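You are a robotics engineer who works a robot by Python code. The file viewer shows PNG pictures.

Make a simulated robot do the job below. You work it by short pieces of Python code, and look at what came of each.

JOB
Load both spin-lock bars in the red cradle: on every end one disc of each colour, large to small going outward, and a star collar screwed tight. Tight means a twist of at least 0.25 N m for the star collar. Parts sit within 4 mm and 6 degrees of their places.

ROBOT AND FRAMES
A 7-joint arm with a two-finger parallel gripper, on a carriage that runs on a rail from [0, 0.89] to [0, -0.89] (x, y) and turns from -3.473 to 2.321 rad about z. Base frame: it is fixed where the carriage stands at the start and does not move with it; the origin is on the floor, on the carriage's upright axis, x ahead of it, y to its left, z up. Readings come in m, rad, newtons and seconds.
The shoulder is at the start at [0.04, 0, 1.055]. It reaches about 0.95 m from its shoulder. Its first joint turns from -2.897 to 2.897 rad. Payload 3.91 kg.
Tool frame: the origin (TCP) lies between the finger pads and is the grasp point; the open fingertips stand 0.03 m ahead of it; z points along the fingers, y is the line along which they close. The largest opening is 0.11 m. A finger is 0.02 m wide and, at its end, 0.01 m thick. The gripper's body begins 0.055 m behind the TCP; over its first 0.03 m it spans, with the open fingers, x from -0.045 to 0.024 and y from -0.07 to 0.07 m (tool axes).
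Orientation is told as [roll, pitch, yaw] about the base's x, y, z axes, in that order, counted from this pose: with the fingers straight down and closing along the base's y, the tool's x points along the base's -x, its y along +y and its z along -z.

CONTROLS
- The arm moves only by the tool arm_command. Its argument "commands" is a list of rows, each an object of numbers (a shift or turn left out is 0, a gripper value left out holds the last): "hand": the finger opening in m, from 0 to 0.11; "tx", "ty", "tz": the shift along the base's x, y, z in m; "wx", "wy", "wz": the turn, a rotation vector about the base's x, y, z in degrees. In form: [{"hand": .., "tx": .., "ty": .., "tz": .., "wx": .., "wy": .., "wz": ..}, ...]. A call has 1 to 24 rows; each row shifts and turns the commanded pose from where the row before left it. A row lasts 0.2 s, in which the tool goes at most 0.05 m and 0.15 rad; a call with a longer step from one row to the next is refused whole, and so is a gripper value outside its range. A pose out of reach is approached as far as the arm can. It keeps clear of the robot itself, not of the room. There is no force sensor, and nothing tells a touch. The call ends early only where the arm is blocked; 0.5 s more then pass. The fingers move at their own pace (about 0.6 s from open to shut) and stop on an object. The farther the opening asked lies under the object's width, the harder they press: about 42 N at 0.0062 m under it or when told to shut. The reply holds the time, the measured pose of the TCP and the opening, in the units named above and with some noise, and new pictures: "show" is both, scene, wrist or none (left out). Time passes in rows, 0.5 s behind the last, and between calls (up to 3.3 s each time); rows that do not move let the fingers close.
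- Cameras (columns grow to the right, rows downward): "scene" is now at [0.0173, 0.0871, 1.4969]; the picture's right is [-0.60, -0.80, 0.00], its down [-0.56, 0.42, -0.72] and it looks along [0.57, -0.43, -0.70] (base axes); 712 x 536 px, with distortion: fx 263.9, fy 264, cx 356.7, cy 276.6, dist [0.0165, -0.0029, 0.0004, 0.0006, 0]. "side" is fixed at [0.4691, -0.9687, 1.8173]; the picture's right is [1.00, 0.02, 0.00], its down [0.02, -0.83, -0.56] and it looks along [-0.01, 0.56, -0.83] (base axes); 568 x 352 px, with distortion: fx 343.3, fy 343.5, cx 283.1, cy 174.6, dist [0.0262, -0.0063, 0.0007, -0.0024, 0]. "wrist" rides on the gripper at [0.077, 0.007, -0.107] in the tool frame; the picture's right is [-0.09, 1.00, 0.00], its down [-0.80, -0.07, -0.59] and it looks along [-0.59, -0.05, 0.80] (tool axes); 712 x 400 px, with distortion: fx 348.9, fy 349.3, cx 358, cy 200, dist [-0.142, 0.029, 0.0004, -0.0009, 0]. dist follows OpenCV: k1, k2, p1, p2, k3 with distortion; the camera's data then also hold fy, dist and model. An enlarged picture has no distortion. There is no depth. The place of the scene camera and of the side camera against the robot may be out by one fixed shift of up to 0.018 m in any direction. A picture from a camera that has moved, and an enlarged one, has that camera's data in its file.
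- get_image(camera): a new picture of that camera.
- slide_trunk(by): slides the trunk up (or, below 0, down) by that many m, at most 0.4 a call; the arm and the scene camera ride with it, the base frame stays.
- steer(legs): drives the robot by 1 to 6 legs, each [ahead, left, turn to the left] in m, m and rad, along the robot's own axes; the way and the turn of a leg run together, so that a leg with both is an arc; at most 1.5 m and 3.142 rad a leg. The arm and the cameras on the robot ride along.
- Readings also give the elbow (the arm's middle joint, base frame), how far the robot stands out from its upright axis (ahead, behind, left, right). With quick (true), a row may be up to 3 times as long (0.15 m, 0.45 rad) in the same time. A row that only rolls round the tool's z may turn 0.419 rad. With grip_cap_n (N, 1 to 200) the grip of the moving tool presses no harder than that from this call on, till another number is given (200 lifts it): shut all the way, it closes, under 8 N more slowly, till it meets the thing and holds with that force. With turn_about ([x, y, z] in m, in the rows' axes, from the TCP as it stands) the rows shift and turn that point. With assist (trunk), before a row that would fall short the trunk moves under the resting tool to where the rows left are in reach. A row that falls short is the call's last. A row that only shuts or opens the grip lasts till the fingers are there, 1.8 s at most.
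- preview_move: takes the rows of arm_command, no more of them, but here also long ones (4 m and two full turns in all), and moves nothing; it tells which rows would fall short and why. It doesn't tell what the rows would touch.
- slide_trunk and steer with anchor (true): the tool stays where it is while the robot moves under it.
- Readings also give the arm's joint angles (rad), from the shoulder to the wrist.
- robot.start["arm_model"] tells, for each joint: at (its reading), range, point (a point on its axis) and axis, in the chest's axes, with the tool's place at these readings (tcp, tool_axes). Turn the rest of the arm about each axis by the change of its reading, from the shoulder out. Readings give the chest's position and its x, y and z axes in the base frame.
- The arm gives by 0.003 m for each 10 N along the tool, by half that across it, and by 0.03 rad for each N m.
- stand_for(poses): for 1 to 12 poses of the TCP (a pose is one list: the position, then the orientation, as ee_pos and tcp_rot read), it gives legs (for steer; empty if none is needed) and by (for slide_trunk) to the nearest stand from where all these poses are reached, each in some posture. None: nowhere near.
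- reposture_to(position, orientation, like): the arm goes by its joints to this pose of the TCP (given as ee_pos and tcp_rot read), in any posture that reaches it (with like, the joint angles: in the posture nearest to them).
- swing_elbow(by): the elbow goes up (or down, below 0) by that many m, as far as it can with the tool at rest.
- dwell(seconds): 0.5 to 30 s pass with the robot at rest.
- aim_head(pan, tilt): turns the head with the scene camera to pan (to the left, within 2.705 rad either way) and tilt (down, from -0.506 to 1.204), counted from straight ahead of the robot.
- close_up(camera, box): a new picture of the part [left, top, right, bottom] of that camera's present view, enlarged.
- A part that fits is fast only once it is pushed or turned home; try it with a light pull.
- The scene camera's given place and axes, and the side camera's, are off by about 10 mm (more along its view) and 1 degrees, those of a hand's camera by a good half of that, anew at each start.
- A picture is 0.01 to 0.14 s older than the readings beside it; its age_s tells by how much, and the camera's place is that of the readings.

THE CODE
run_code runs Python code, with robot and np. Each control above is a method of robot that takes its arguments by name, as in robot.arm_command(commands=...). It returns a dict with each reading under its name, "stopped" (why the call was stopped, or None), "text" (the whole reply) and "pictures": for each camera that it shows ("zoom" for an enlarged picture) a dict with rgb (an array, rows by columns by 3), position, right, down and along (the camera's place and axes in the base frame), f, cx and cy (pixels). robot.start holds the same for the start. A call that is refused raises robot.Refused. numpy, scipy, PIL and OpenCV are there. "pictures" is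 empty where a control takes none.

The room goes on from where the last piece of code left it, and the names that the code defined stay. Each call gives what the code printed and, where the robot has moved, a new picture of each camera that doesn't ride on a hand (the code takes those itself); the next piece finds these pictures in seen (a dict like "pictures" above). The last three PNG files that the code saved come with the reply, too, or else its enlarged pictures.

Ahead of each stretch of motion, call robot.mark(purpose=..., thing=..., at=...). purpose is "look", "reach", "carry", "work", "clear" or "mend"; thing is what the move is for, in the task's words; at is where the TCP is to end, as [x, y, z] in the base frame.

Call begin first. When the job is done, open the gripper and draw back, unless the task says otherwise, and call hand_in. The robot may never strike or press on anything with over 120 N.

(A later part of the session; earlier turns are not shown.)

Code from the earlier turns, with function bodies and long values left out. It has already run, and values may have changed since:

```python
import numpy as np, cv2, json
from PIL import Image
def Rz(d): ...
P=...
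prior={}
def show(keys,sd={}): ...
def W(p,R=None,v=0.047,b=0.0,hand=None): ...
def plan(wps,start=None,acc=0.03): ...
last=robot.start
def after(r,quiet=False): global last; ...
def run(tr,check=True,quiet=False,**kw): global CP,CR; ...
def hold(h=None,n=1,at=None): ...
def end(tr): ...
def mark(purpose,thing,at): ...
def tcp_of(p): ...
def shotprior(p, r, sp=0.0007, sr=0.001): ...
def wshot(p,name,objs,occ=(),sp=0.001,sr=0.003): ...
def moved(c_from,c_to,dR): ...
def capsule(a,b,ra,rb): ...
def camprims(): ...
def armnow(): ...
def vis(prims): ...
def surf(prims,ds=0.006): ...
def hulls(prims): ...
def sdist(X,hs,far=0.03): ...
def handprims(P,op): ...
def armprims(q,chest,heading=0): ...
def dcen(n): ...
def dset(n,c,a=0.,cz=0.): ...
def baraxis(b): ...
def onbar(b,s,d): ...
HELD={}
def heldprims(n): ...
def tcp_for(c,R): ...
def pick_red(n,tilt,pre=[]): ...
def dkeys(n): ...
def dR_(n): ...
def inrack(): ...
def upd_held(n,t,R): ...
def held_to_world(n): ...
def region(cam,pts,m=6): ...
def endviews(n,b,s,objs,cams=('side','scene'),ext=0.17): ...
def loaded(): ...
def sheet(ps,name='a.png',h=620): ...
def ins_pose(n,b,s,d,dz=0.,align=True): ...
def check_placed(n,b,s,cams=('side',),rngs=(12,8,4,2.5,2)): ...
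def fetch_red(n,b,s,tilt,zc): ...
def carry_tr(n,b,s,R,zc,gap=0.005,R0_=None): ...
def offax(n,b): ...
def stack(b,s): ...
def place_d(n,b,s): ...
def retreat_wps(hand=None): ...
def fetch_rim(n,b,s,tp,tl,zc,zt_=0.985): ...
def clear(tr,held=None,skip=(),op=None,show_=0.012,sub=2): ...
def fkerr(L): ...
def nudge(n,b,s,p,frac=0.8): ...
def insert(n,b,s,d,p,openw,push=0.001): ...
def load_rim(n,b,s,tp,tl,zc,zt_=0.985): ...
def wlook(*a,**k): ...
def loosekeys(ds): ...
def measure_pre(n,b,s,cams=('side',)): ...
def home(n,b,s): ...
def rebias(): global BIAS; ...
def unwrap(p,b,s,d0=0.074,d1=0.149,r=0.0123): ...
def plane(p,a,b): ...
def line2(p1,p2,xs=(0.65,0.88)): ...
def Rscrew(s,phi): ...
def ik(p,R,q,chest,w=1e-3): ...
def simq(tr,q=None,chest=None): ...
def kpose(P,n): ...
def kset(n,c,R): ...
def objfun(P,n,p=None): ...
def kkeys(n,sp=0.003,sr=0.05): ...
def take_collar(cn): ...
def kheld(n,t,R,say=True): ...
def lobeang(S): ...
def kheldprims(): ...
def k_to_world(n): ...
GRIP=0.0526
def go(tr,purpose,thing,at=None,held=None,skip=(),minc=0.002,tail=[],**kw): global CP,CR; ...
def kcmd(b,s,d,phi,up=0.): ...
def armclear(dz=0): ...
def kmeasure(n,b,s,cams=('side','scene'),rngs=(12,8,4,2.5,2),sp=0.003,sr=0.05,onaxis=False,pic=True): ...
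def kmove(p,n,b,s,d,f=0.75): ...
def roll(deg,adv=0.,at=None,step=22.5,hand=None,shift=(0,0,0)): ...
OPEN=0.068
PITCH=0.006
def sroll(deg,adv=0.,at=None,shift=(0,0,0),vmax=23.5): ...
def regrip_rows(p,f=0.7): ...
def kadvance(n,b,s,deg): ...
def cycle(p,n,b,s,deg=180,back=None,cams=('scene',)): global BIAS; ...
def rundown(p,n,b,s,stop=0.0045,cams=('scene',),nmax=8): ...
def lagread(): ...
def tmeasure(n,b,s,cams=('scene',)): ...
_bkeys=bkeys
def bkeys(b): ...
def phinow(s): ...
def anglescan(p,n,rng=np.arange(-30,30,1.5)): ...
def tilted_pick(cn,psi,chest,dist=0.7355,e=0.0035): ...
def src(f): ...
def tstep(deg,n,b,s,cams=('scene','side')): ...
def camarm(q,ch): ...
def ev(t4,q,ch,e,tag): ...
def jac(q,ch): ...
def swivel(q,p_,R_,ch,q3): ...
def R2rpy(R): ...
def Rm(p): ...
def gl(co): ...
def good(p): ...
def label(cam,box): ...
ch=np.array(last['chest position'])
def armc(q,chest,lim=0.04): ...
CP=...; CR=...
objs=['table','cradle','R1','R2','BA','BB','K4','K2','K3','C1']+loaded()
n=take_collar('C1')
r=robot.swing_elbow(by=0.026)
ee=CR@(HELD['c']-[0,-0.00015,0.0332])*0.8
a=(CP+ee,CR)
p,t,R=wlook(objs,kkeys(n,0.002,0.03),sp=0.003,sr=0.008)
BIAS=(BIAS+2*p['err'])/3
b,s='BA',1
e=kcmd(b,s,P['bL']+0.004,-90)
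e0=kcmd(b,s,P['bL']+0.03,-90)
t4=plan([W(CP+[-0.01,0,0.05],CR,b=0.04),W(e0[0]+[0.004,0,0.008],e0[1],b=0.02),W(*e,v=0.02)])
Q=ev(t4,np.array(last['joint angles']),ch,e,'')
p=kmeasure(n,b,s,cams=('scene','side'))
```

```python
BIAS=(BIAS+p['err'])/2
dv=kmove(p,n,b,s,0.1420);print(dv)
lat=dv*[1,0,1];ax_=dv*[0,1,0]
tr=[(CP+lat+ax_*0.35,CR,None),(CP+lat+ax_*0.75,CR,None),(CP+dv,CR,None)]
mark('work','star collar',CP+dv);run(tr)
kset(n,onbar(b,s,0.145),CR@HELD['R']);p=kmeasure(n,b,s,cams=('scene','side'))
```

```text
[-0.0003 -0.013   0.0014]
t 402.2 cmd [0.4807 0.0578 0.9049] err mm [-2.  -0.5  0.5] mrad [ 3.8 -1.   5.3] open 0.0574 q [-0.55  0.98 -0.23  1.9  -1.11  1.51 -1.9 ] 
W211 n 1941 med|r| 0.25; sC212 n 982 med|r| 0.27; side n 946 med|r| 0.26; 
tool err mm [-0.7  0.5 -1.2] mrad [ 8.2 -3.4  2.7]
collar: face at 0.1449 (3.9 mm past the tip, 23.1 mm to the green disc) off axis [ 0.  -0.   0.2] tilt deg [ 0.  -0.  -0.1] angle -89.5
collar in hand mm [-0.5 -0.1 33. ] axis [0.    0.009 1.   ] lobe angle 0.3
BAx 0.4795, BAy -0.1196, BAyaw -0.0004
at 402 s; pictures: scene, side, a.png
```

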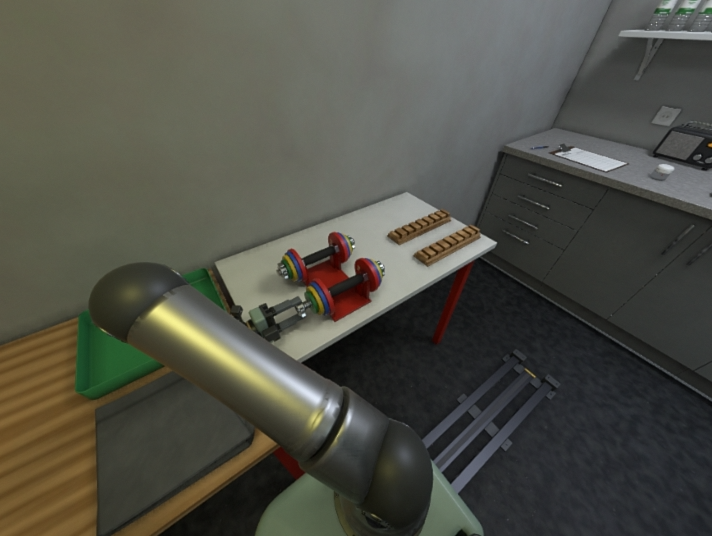

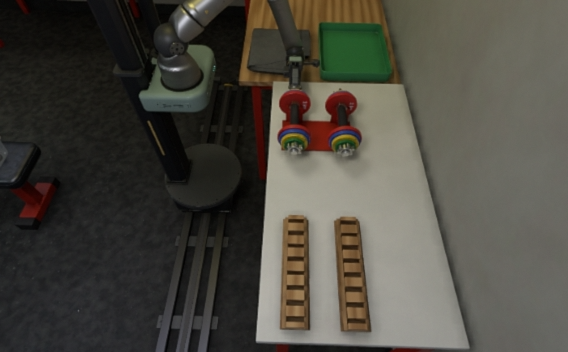

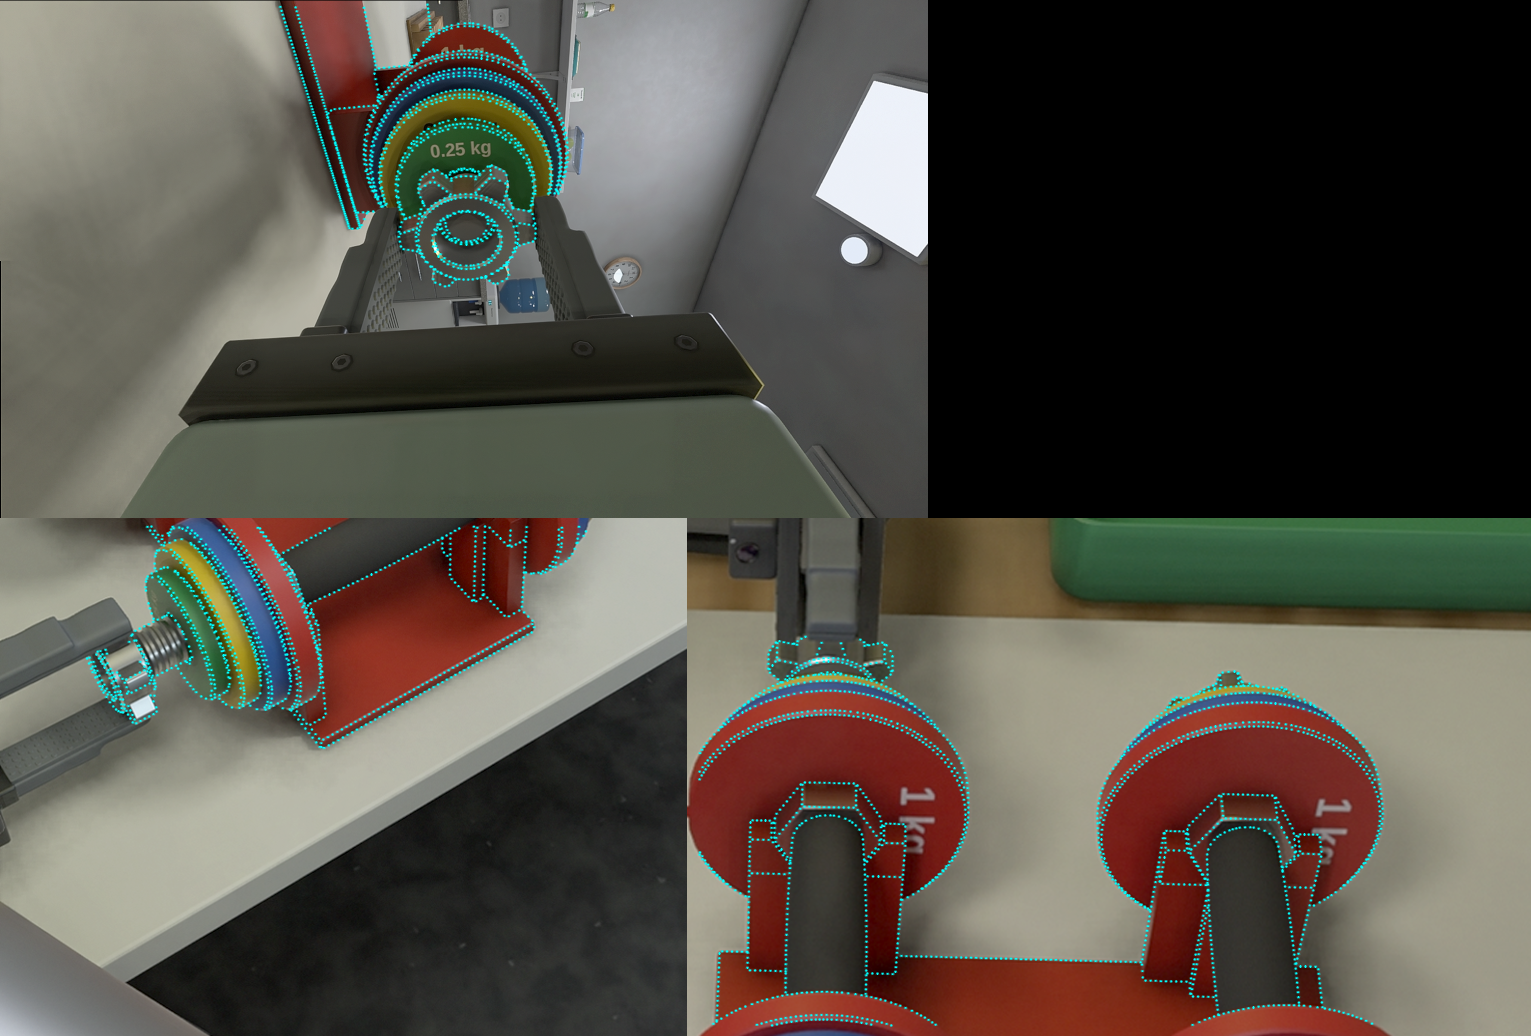

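```python
ec=CR@(HELD['c']*[1,1,0])*2
mark('work','star collar',onbar(b,s,0.1212+0.034))
run(sroll(180,0.0012,shift=ec*0.8))
kadvance(n,b,s,180);p=kmeasure(n,b,s,cams=('scene','side'),pic=False);print(last['elbow'])
if abs(p['d']-0.142)<0.0008:
    run([(CP-CR[:,2]*0.0045,CR,None)]);p=kmeasure(n,b,s,cams=('scene','side'),pic=False)
sheet([p]+p['ov'],h=520)
```

```text
t 404.4 cmd [0.48   0.0566 0.9047] err mm [ 1.1 -2.7 -0.4] mrad [-3.2 -5.  -0.3] open 0.0574 q [-0.94  1.17 -0.74  1.9  -0.78  1.17  1.  ] 
W213 n 1984 med|r| 0.22; sC214 n 949 med|r| 0.25; side n 937 med|r| 0.26; 
tool err mm [-0.9 -1.6 -1.5] mrad [ 2.3 -2.  -0.5]
collar: face at 0.1420 (6.7 mm past the tip, 20.1 mm to the green disc) off axis [-0.2  0.   0.1] tilt deg [-0.2  0.   0.6] angle 90.6
collar in hand mm [-0.3 -0.2 32.8] axis [0.01  0.001 1.   ] lobe angle 0.5
BAx 0.4794, BAy -0.1198, BAyaw -0.0007
[0.2699, 0.3758, 1.1773]
t 404.7 cmd [0.48   0.0611 0.9047] err mm [ 1.1 -7.2 -0.4] mrad [-3.2 -6.  -0.3] open 0.0574 q [-0.94  1.17 -0.74  1.9  -0.78  1.17  1.  ] 
W215 n 1982 med|r| 0.23; sC216 n 968 med|r| 0.26; side n 935 med|r| 0.27; 
tool err mm [-0.9 -6.  -1.6] mrad [ 1.7 -5.8 -2.6]
collar: face at 0.1420 (6.7 mm past the tip, 20.1 mm to the green disc) off axis [-0.2  0.   0.1] tilt deg [-0.1  0.   0.5] angle 90.8
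collar in hand mm [-0.4 -0.2 32.8] axis [0.006 0.    1.   ] lobe angle 0.5
BAx 0.4794, BAy -0.1197, BAyaw -0.0008
at 405 s; pictures: scene, side, a.png
```

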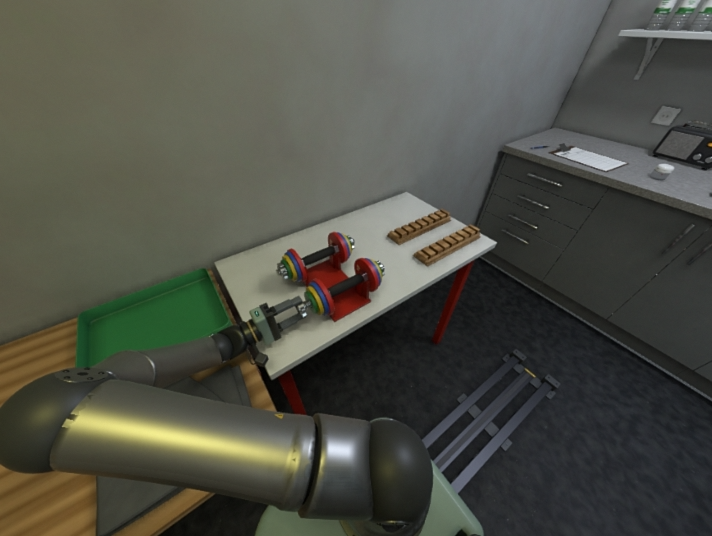

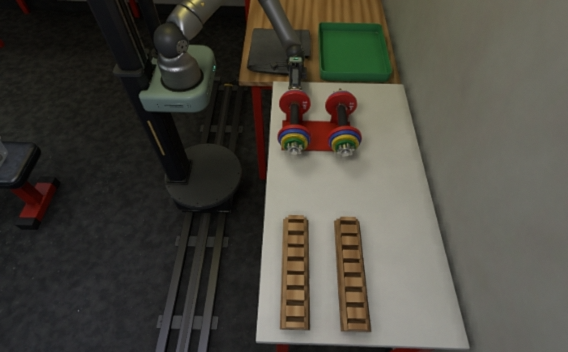

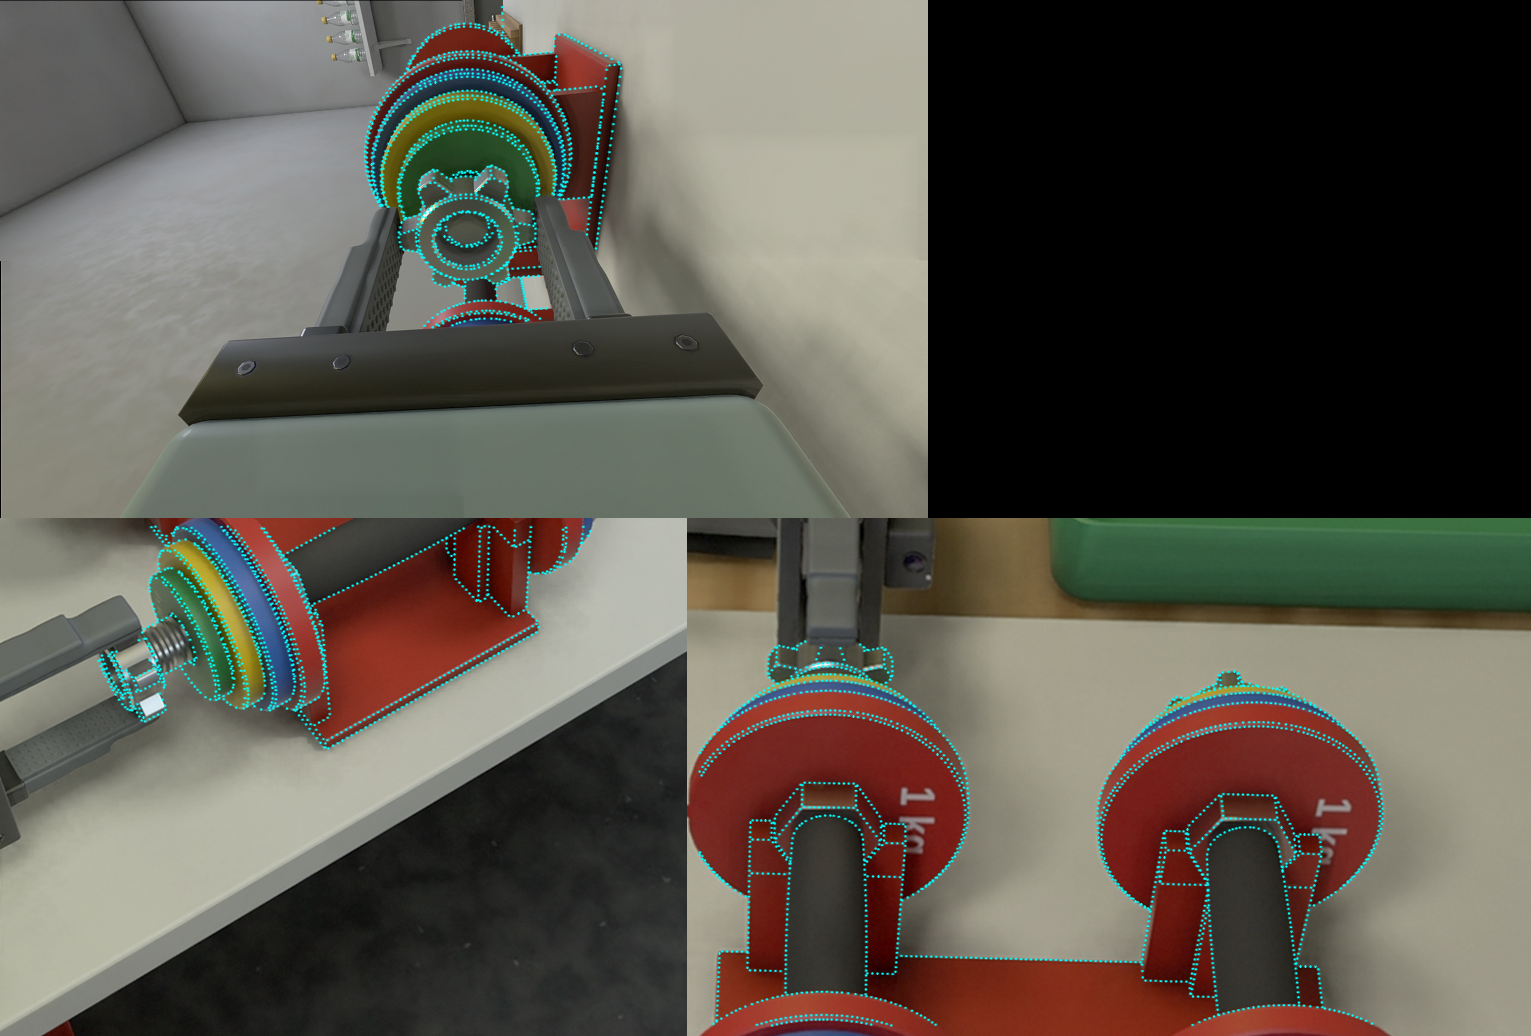

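```python
tgt=kcmd(b,s,0.1420,90)[0]+CR@(HELD['c']-[0,0,0.034])
print(tgt-CP)
a=(CP+(tgt-CP)*0.6,CR)
tr=[(a[0],a[1],OPEN)];tr+=sroll(-180,0,a,shift=(tgt-CP)*0.4)
run(tr)
kset(n,onbar(b,s,0.1420),kpose(P,n)[1])
p=kmeasure(n,b,s,cams=('scene','side'),pic=False)
for i_ in range(5):
    cc=min(camarm(q_[:7],ch)[2] for q_ in simq(sroll(180)))
    print('cam room',cc,'q3',last['joint angles'][2])
    if cc<5 or not good(p) or abs(p['d']-(0.142-0.003*i_))>0.001:print('STOP');break
    p=cycle(p,n,b,s,cams=('scene','side'))
sheet([p]+p['ov'],h=520)
```

```text
[ 0.0004 -0.0011 -0.0007]
t 407.5 cmd [0.4803 0.0599 0.9041] err mm [-1.6 -4.   0.9] mrad [ 0.8 -3.  -0.9] open 0.0682 q [-0.52  0.98 -0.21  1.9  -1.12  1.52 -1.89] 
W217 n 1965 med|r| 0.27; sC218 n 970 med|r| 0.26; side n 943 med|r| 0.26; 
tool err mm [-1.6 -3.2 -0.8] mrad [ 6.  -5.6 -0.5]
collar: face at 0.1421 (6.7 mm past the tip, 20.2 mm to the green disc) off axis [-0.1  0.   0.3] tilt deg [ 0.1 -0.  -0.1] angle 90.3
collar in hand mm [ 0.7  0.3 34.4] axis [0.002 0.008 1.   ] lobe angle 0.0
BAx 0.4794, BAy -0.1197, BAyaw -0.0004
cam room 13 q3 -0.213
t 412.6 gap 17.1 mm d 0.1393 in hand [ 0.2 -0.4 34.2] lobe 0.2 bar y -0.1199 elbow z 1.239 q7 -1.89 fit True
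cam room 13 q3 -0.215
t 417.7 gap 14.1 mm d 0.1364 in hand [ 0.1 -0.2 34.3] lobe 0.4 bar y -0.1200 elbow z 1.236 q7 -1.89 fit True
cam room 13 q3 -0.216
t 422.8 gap 11.0 mm d 0.1332 in hand [-0.2  0.1 34.4] lobe 0.6 bar y -0.1198 elbow z 1.235 q7 -1.89 fit True
cam room 13 q3 -0.222
t 427.9 gap 8.1 mm d 0.1301 in hand [ 0.2  0.2 34. ] lobe 0.5 bar y -0.1197 elbow z 1.238 q7 -1.88 fit True
cam room 13 q3 -0.215
t 433.3 gap 5.0 mm d 0.1268 in hand [-0.4  0.  33.4] lobe 0.4 bar y -0.1193 elbow z 1.239 q7 -1.88 fit True
at 433 s; pictures: scene, side, a.png
```

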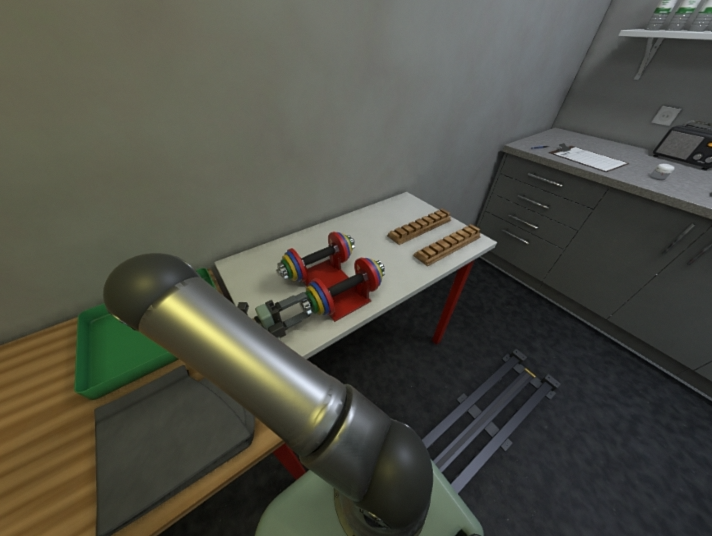

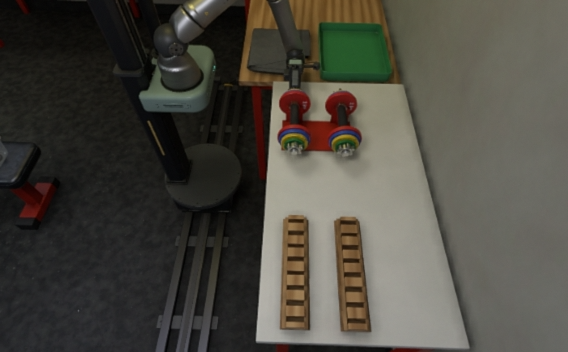

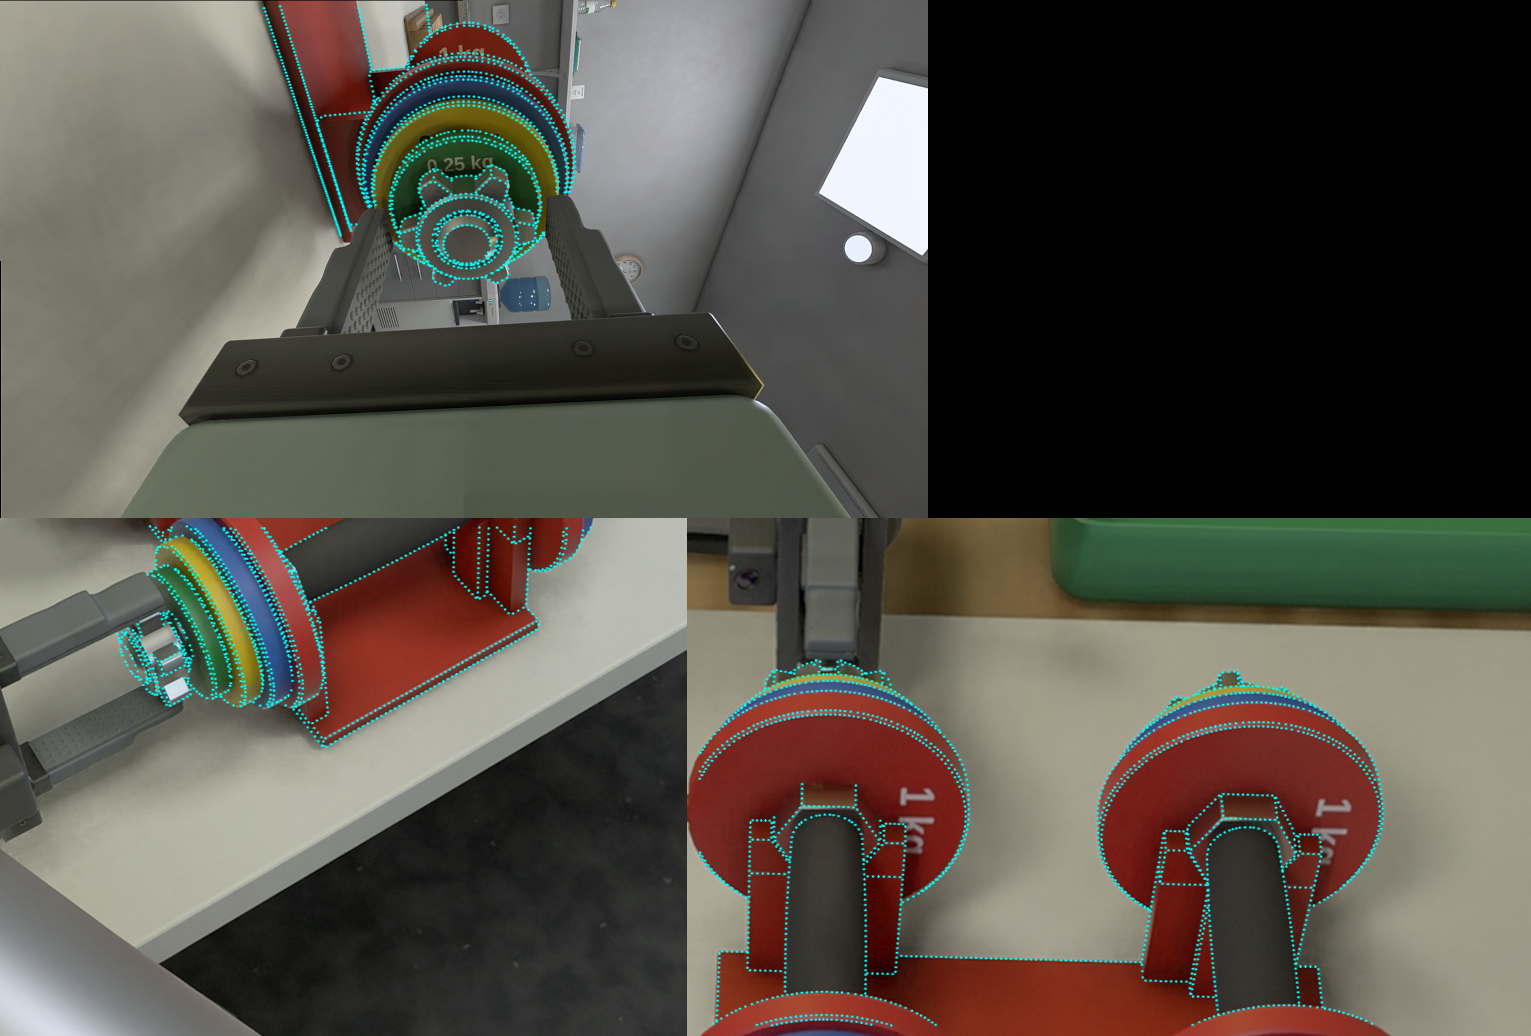

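```python
a=(CP,CR);tt=sroll(195,0.00325,a);tt+=sroll(-210,0,end(tt));c_=clear(tt,None,skip=[n],show_=0.03,op=0.068);assert c_>0.003
p=cycle(p,n,b,s,deg=195,back=210,cams=('scene','side'))
print(phinow(s),p['ang'],[round(P[d+'y']-P[b+'y'],4) for d in stack(b,s)],'roll',np.degrees(P[b+'r']))
sheet([p]+p['ov'],h=520)
```

```text
rows 21 clear: hand-D12g 5.3@16, hand-D10y 16.4@17, hand-BA 21.2@1, hand-table 24.9@1, hand-D13b 28.1@17
t 439.0 gap 1.8 mm d 0.1227 in hand [-0.2  0.  33.9] lobe -28.7 bar y -0.1182 elbow z 1.238 q7 -2.13 fit True
-104.99999542124047 106.01637862319618 [np.float64(0.0789), np.float64(0.0912), np.float64(0.1039), np.float64(0.1158)] roll 0.039932765668318285
at 439 s; pictures: scene, side, a.png
```

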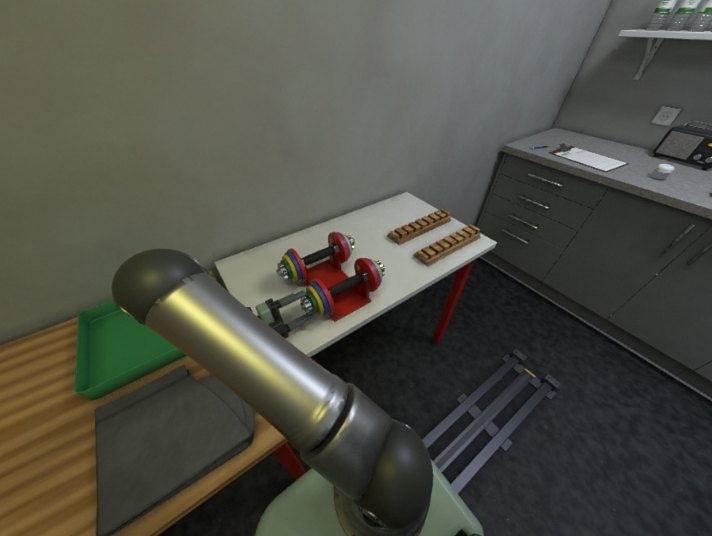

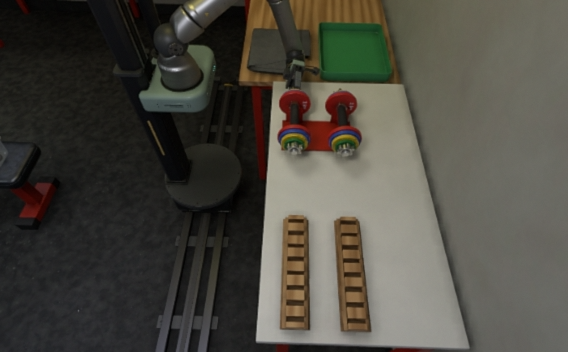

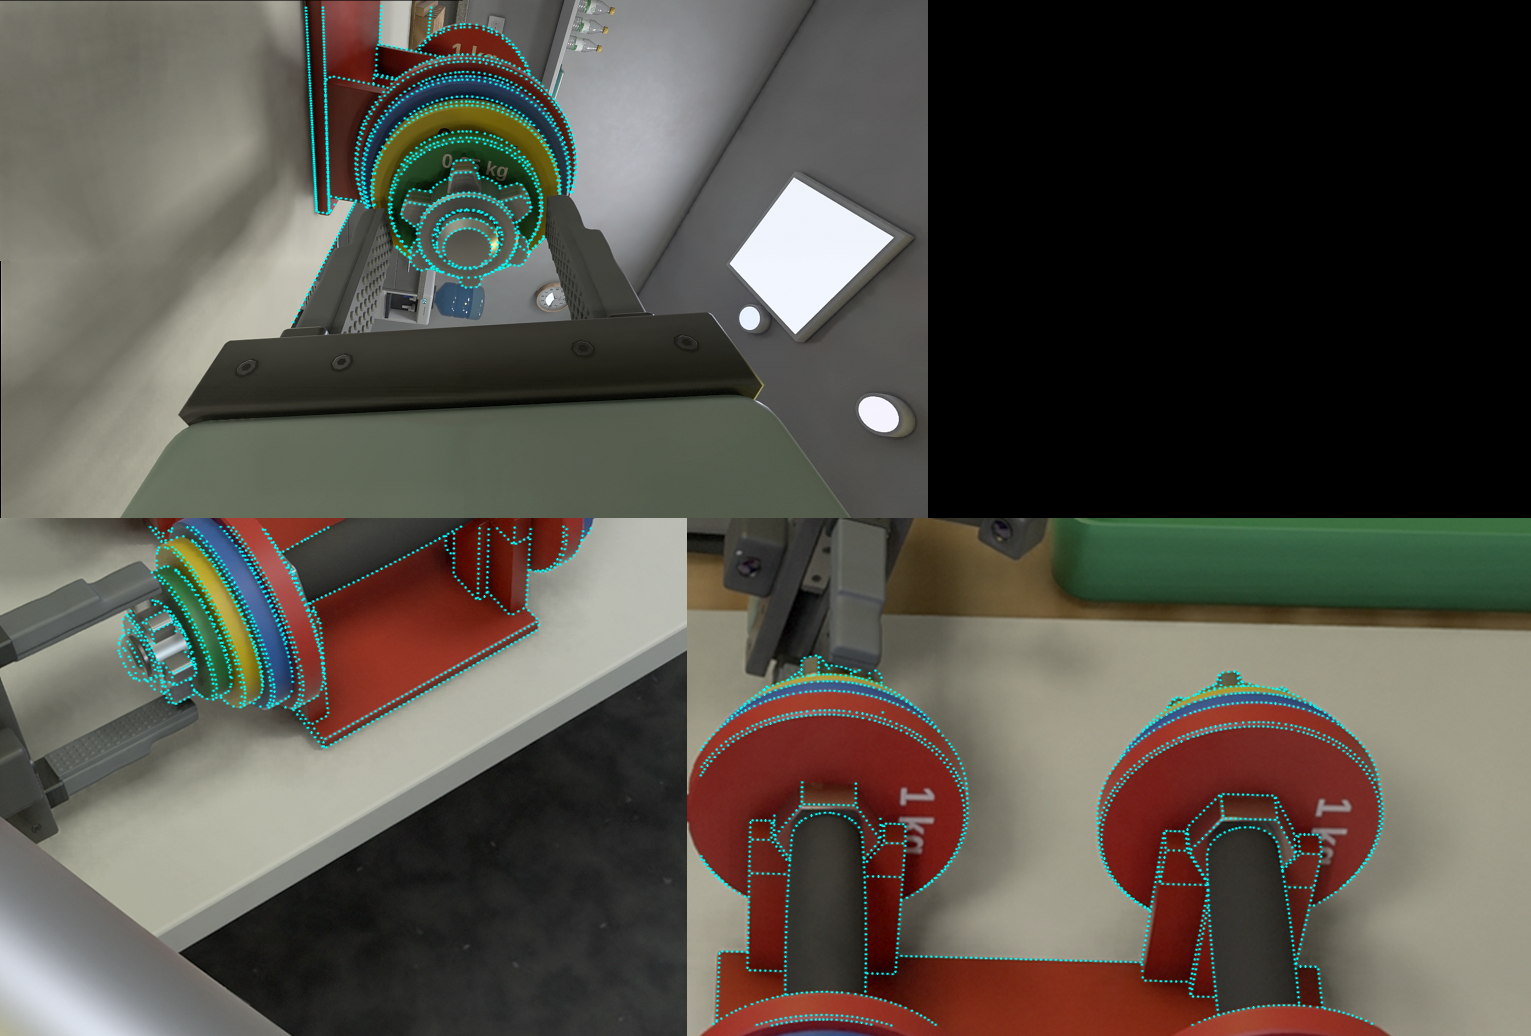

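```python
P['BAy']=-0.1200
def bkeys(b):
    prior[b+'r']=(0,0.05);ks=_bkeys(b)+[b+'r'];prior[b+'y']=({'BA':-0.1200,'BB':-0.1206}[b],0.0003);return ks
a=(CP,CR@Rz(1.2));HELD['R']=Rz(-1.2)@HELD['R']
run([(a[0],a[1],None)]+hold(0.04,1,a)+sroll(163,PITCH*163/360,a))
q=tmeasure(n,b,s,cams=('scene','side'));print('collar angle %.1f'%q['ang'],'bar roll %.1f'%np.degrees(P[b+'r']),P['BAy'],[round(P[d+'y']-P[b+'y'],4) for d in stack(b,s)])
sheet([q]+q['ov'],h=520);L0=label('side',[273,88,317,120])
```

```text
t 441.7 cmd [0.4803 0.039  0.9041] err mm [-0.6 -5.4  1.9] mrad [-0.2 -5.6  2.8] open 0.0512 q [-0.79  1.09 -0.59  1.92 -0.94  1.24  0.59] 
phi 59.2 lag mrad cam -4.8 read -5.6 d 0.1214 gap -0.2 lobe in hand 29.9 open 0.0512 err [-1.6 -4.2 -0.7] True
collar angle -90.6 bar roll -0.1 -0.11998206337717222 [np.float64(0.0806), np.float64(0.0936), np.float64(0.1059), np.float64(0.1166)]
at 442 s; pictures: scene, side, a.png
```

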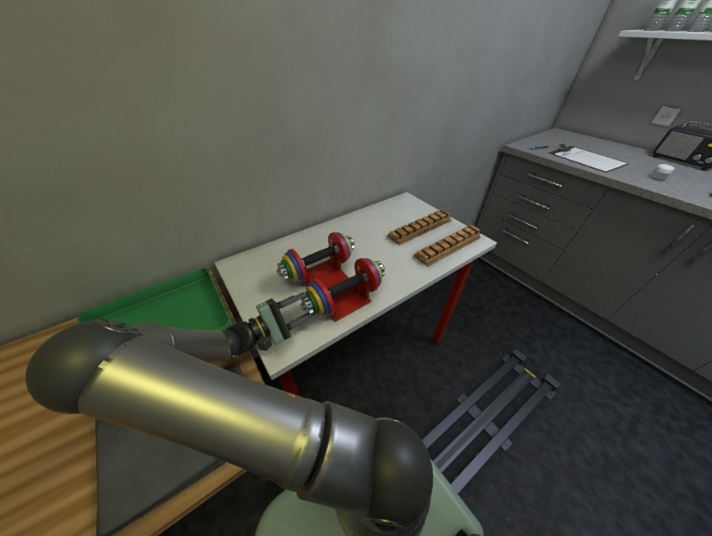

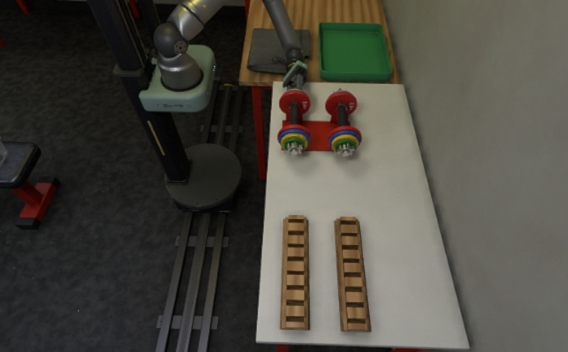

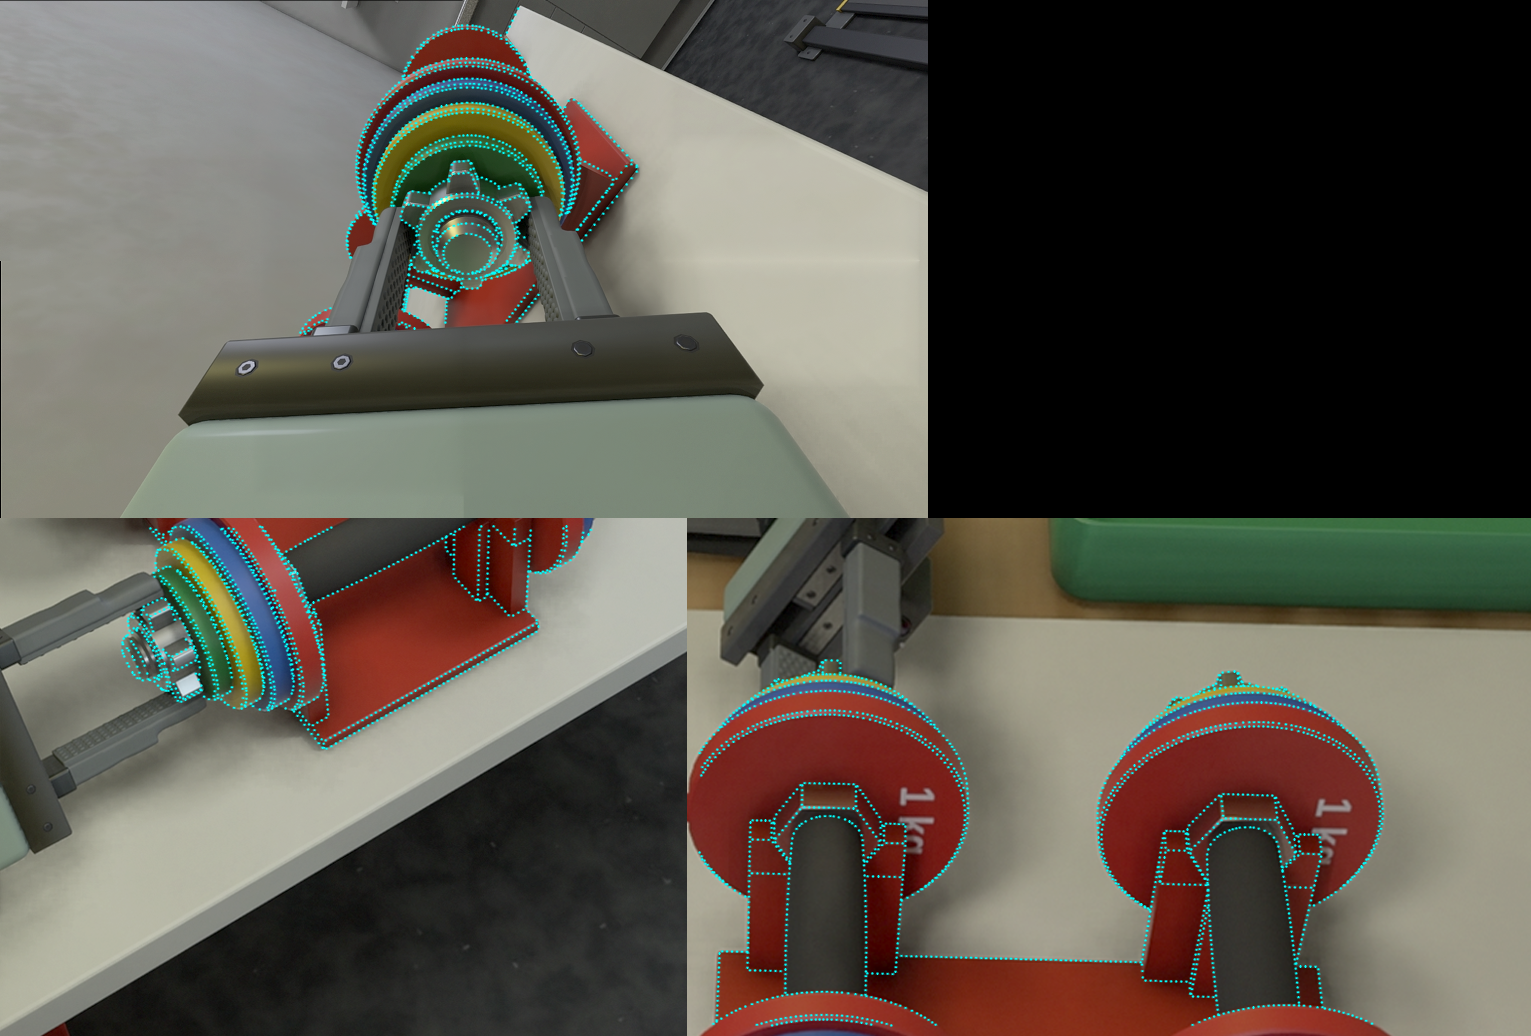

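```python
q=tstep(12.3,n,b,s);L1=label('side',[273,88,317,120])
Image.fromarray(np.hstack([L0,L1])).save('b.png');sheet([q]+q['ov'],h=520)
```

```text
phi 71.5 lag mrad cam 17.0 read 18.1 d 0.1213 gap -0.2 lobe in hand 29.6 open 0.0511 err [-1.7 -4.1 -0.8] True
   collar angle -79.9 bar roll deg -0.6 bar x 0.4793 q7 0.761
at 442 s; pictures: scene, side, b.png, a.png
```

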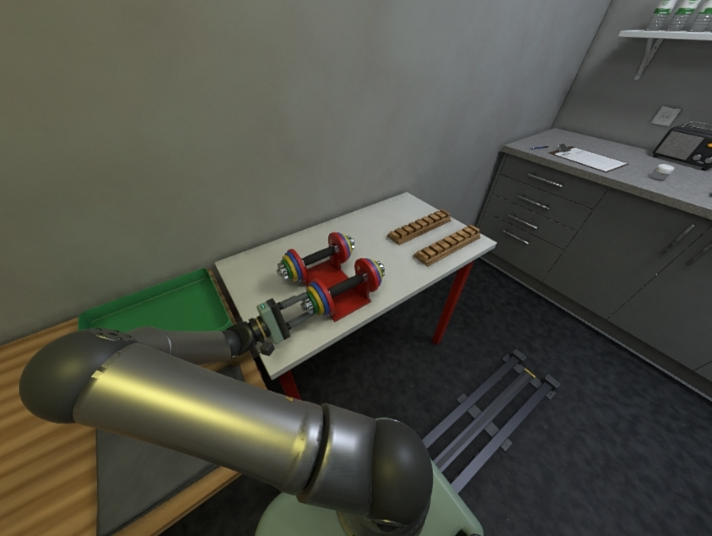

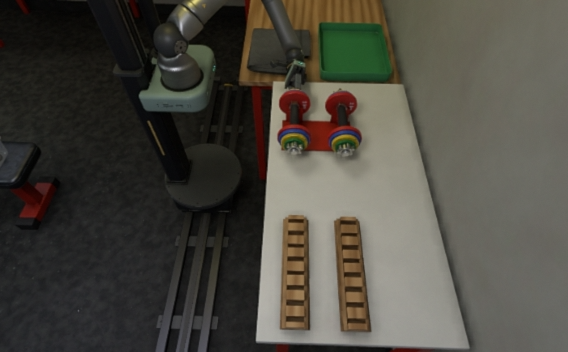

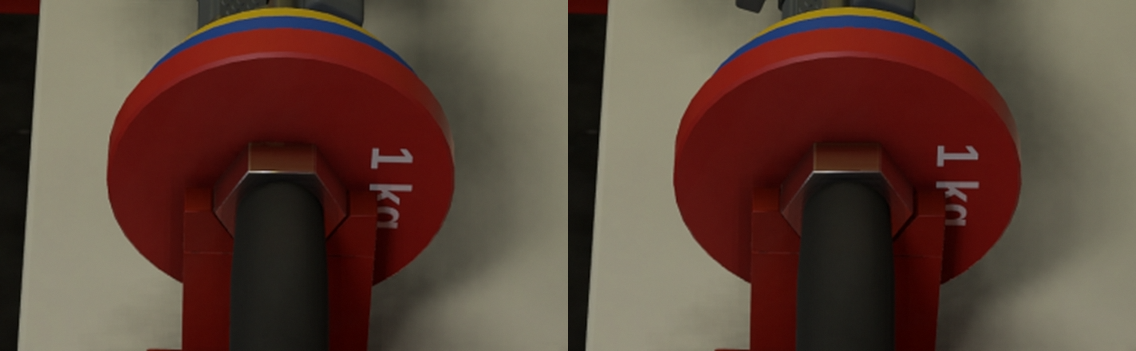

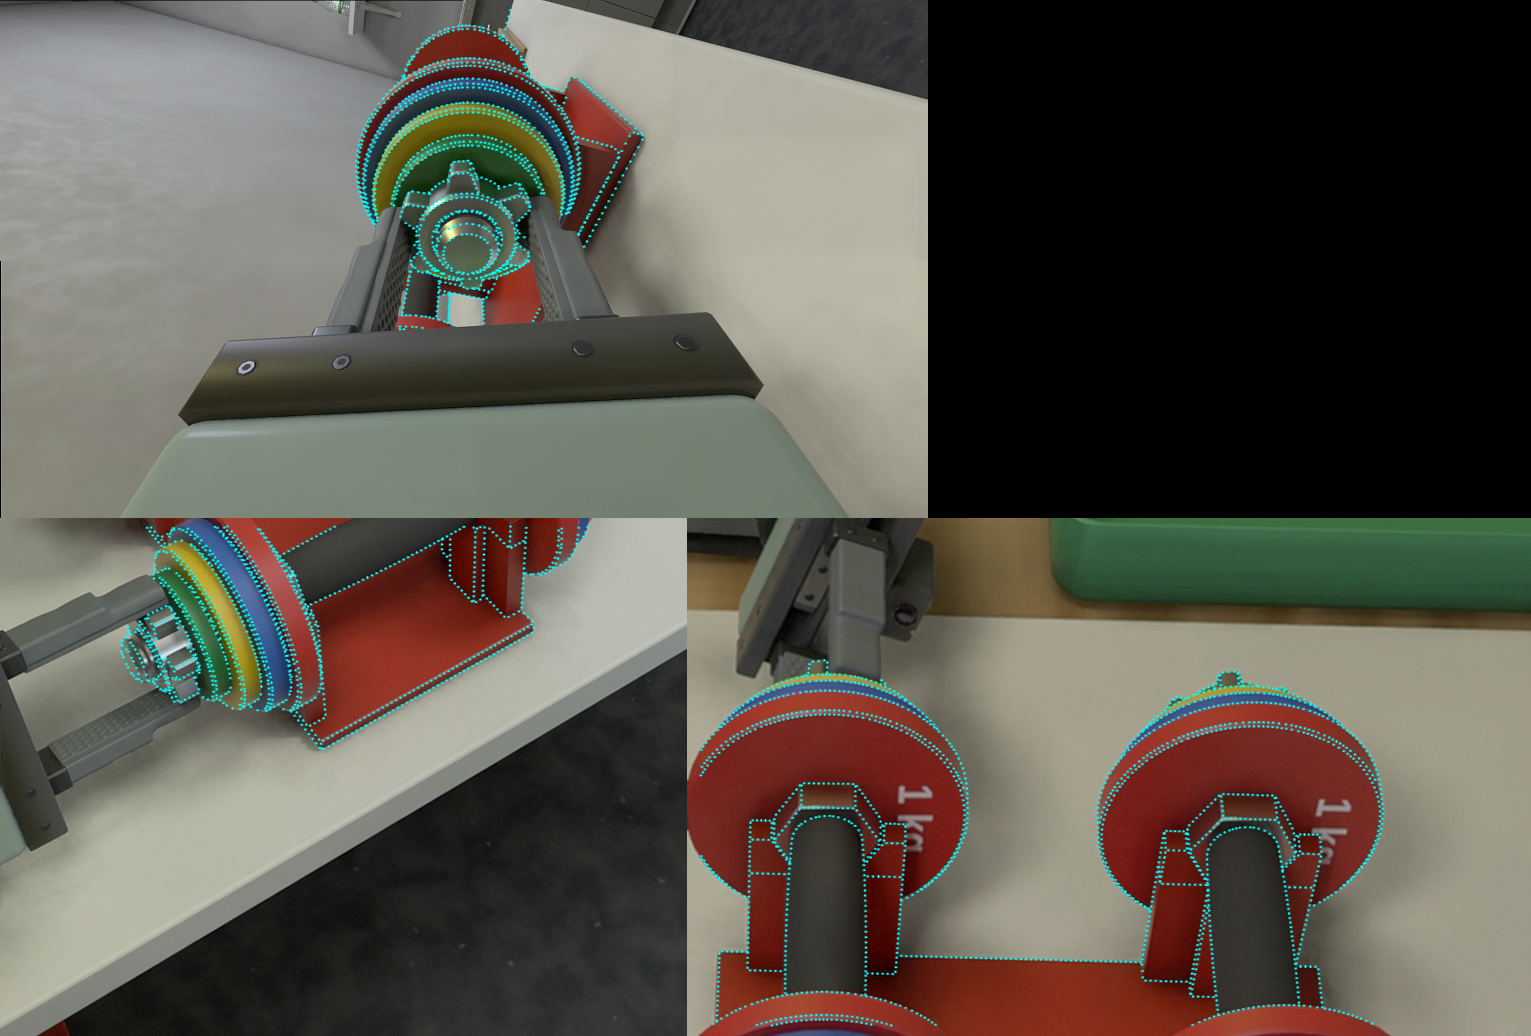

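```python
tr=roll(-1.6);a=end(tr);tr+=hold(0.072,1,a)
tb=plan([W(a[0]+[0,0.055,0.003],a[1],b=0.025),W(a[0]+[0.0,0.10,0.13],a[1])],start=a)
c_=clear(tr[1:]+tb,op=0.072,show_=0.03);Q=simq(tr+tb);print(Q[-1].round(2),[armc(q_[:7],ch,0.04) for q_ in Q[::2]],min(camarm(q_[:7],ch)[2] for q_ in Q))
assert c_>0.003
mark('clear','star collar',tb[-1][0]+BIAS);run(tr+tb)
```

```text
rows 7 clear: hand-D12g 3.7@0, hand-K1 8.0@1, hand-D10y 13.4@0, hand-BA 22.5@1, hand-D13b 25.0@0, hand-table 25.0@0
[-1.    0.84 -0.64  1.85 -0.88  1.52  0.51  0.  ] [{}, {}, {}, {}] 10
t 444.7 cmd [0.4803 0.1388 1.0341] err mm [-1.4 -5.6  1.7] mrad [-4.9 -1.8  2.5] open 0.0721 q [-0.99  0.83 -0.65  1.87 -0.89  1.51  0.52]
at 445 s; pictures: scene, side
```

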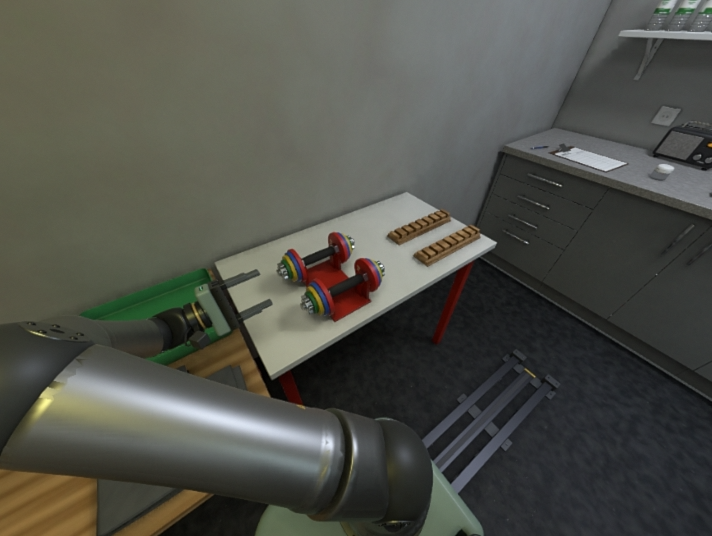

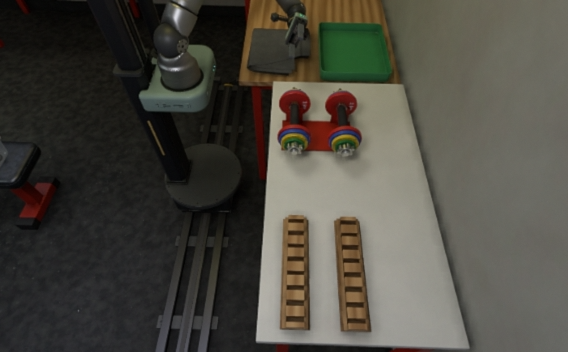

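```python
objs=['table','cradle','R1','R2','BA','BB','K1','K2','K3','K4']+loaded()
pts=[onbar(b_,s_,0.17)+[x_,0,z_] for b_ in('BA','BB') for s_ in(-1,1) for x_ in(-0.06,0.06) for z_ in(-0.085,0.06)];ov=[]
for cam in('scene','side'):
    o=region(cam,pts,2);o.update(objs=objs,occ=['hand','arm'],name=cam);ov.append(o)
ks=bkeys('BA')+bkeys('BB')+sum([kkeys(k_,0.001,0.03) for k_ in('K1','K2','K3','K4')],[])+loosekeys(loaded())
for b_ in('BA','BB'):prior[b_+'y']=(prior[b_+'y'][0],0.001)
p,t,R=wlook(objs,ks,others=ov,rngs=(8,4,2.5,2),sp=0.003,sr=0.008)
show(['BAx','BAy','BAyaw','BAr','BBx','BBy','BByaw','BBr','kx','ky','kyaw','ksx'])
for k_,b_,s_ in(('K1','BA',1),('K2','BA',-1),('K3','BB',1),('K4','BB',-1)):
    c,a=baraxis(b_);kc,S=kpose(P,k_);v=kc-c
    print(b_,s_,[(d[3],round(float((dcen(d)-c)@a*s_)*1000,1)) for d in stack(b_,s_)],'collar face %.1f'%(v@a*s_*1000),'off',((v-(v@a)*a)*1000).round(1),'tilt',np.degrees(np.cross(S[:,1]*s_,a)).round(1))
Image.fromarray(ov[0]['rgb']).save('a.png');Image.fromarray(ov[1]['rgb']).save('b.png')
pts=[[0.42,-0.45,0.82],[0.8,-0.45,0.82],[0.42,-0.82,0.82],[0.8,-0.82,0.85]];o=region('side',pts,2);o.update(objs=['table','R1','R2'],occ=[],name='side',tcp=(CP,CR),op=0.07,arm=armnow());sheet([o],name='c.png',h=500)
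```

```text
W235 n 2329 med|r| 0.19; sC236 n 2973 med|r| 0.23; side n 2326 med|r| 0.25; 
tool err mm [-2.5 -4.4 -0.6] mrad [-3.3 -2.4  0.9]
BAx 0.4794, BAy -0.1202, BAyaw 0.0001, BAr -0.0138, BBx 0.6494, BBy -0.1207, BByaw 0.0044, BBr 0.0253, kx 0.5644, ky -0.1206, kyaw -0.0013, ksx 0.0850
BA 1 [('r', 80.7), ('b', 93.7), ('y', 105.8), ('g', 116.3)] collar face 121.2 off [-0.3 -0.   0.1] tilt [-0.2 -0.  -0.2]
BA -1 [('r', 80.9), ('b', 93.5), ('y', 105.8), ('g', 116.4)] collar face 121.1 off [ 0.2  0.  -0. ] tilt [0.  0.  0.1]
BB 1 [('r', 80.6), ('b', 93.5), ('y', 105.5), ('g', 116.3)] collar face 121.0 off [-0.2 -0.   0.1] tilt [0.1 0.  0.4]
BB -1 [('r', 80.9), ('b', 93.7), ('y', 105.8), ('g', 116.4)] collar face 121.1 off [ 0.3  0.  -0.1] tilt [-0.1 -0.   0.2]
at 445 s; pictures: a.png, b.png, c.png
```

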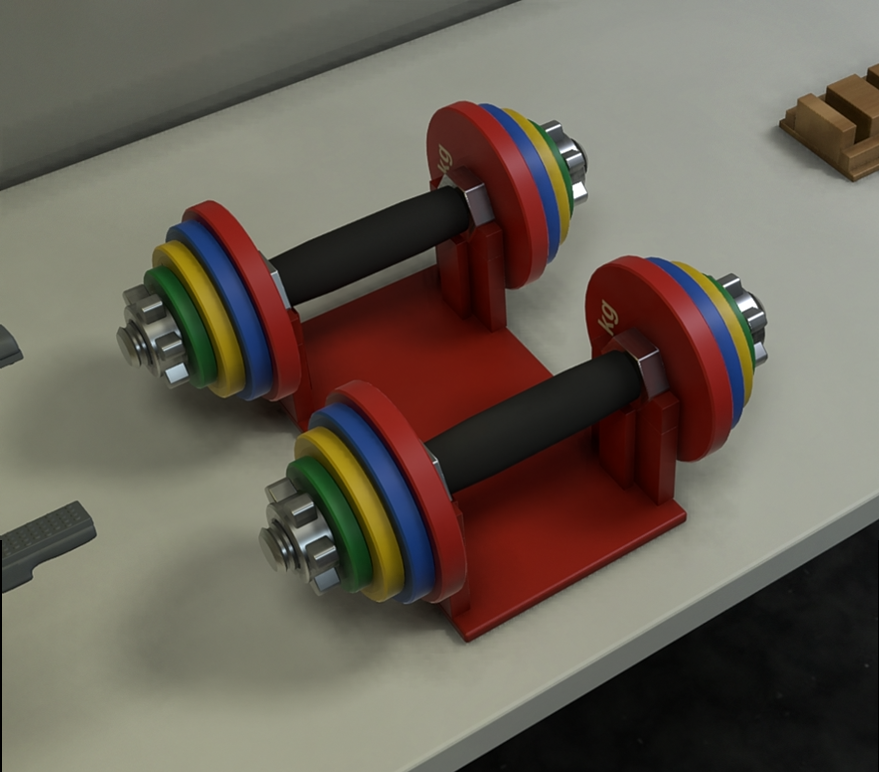

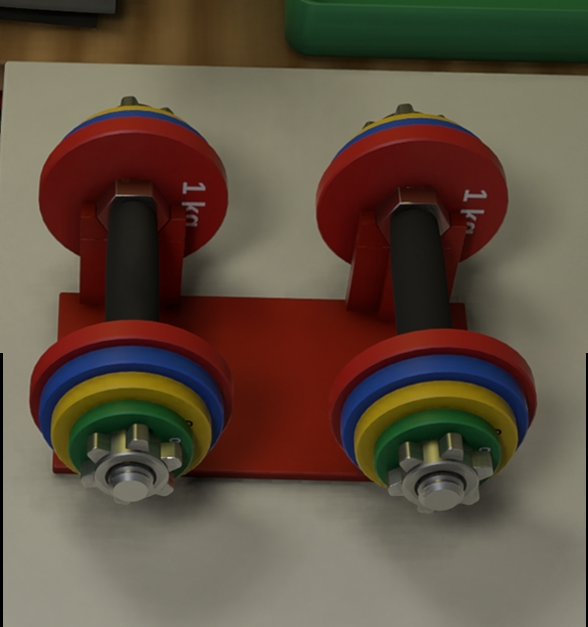

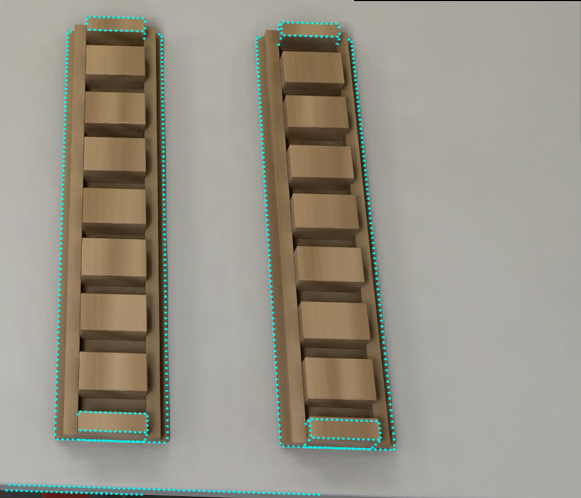

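Request:
hand_in()

```text
Handed in.
```

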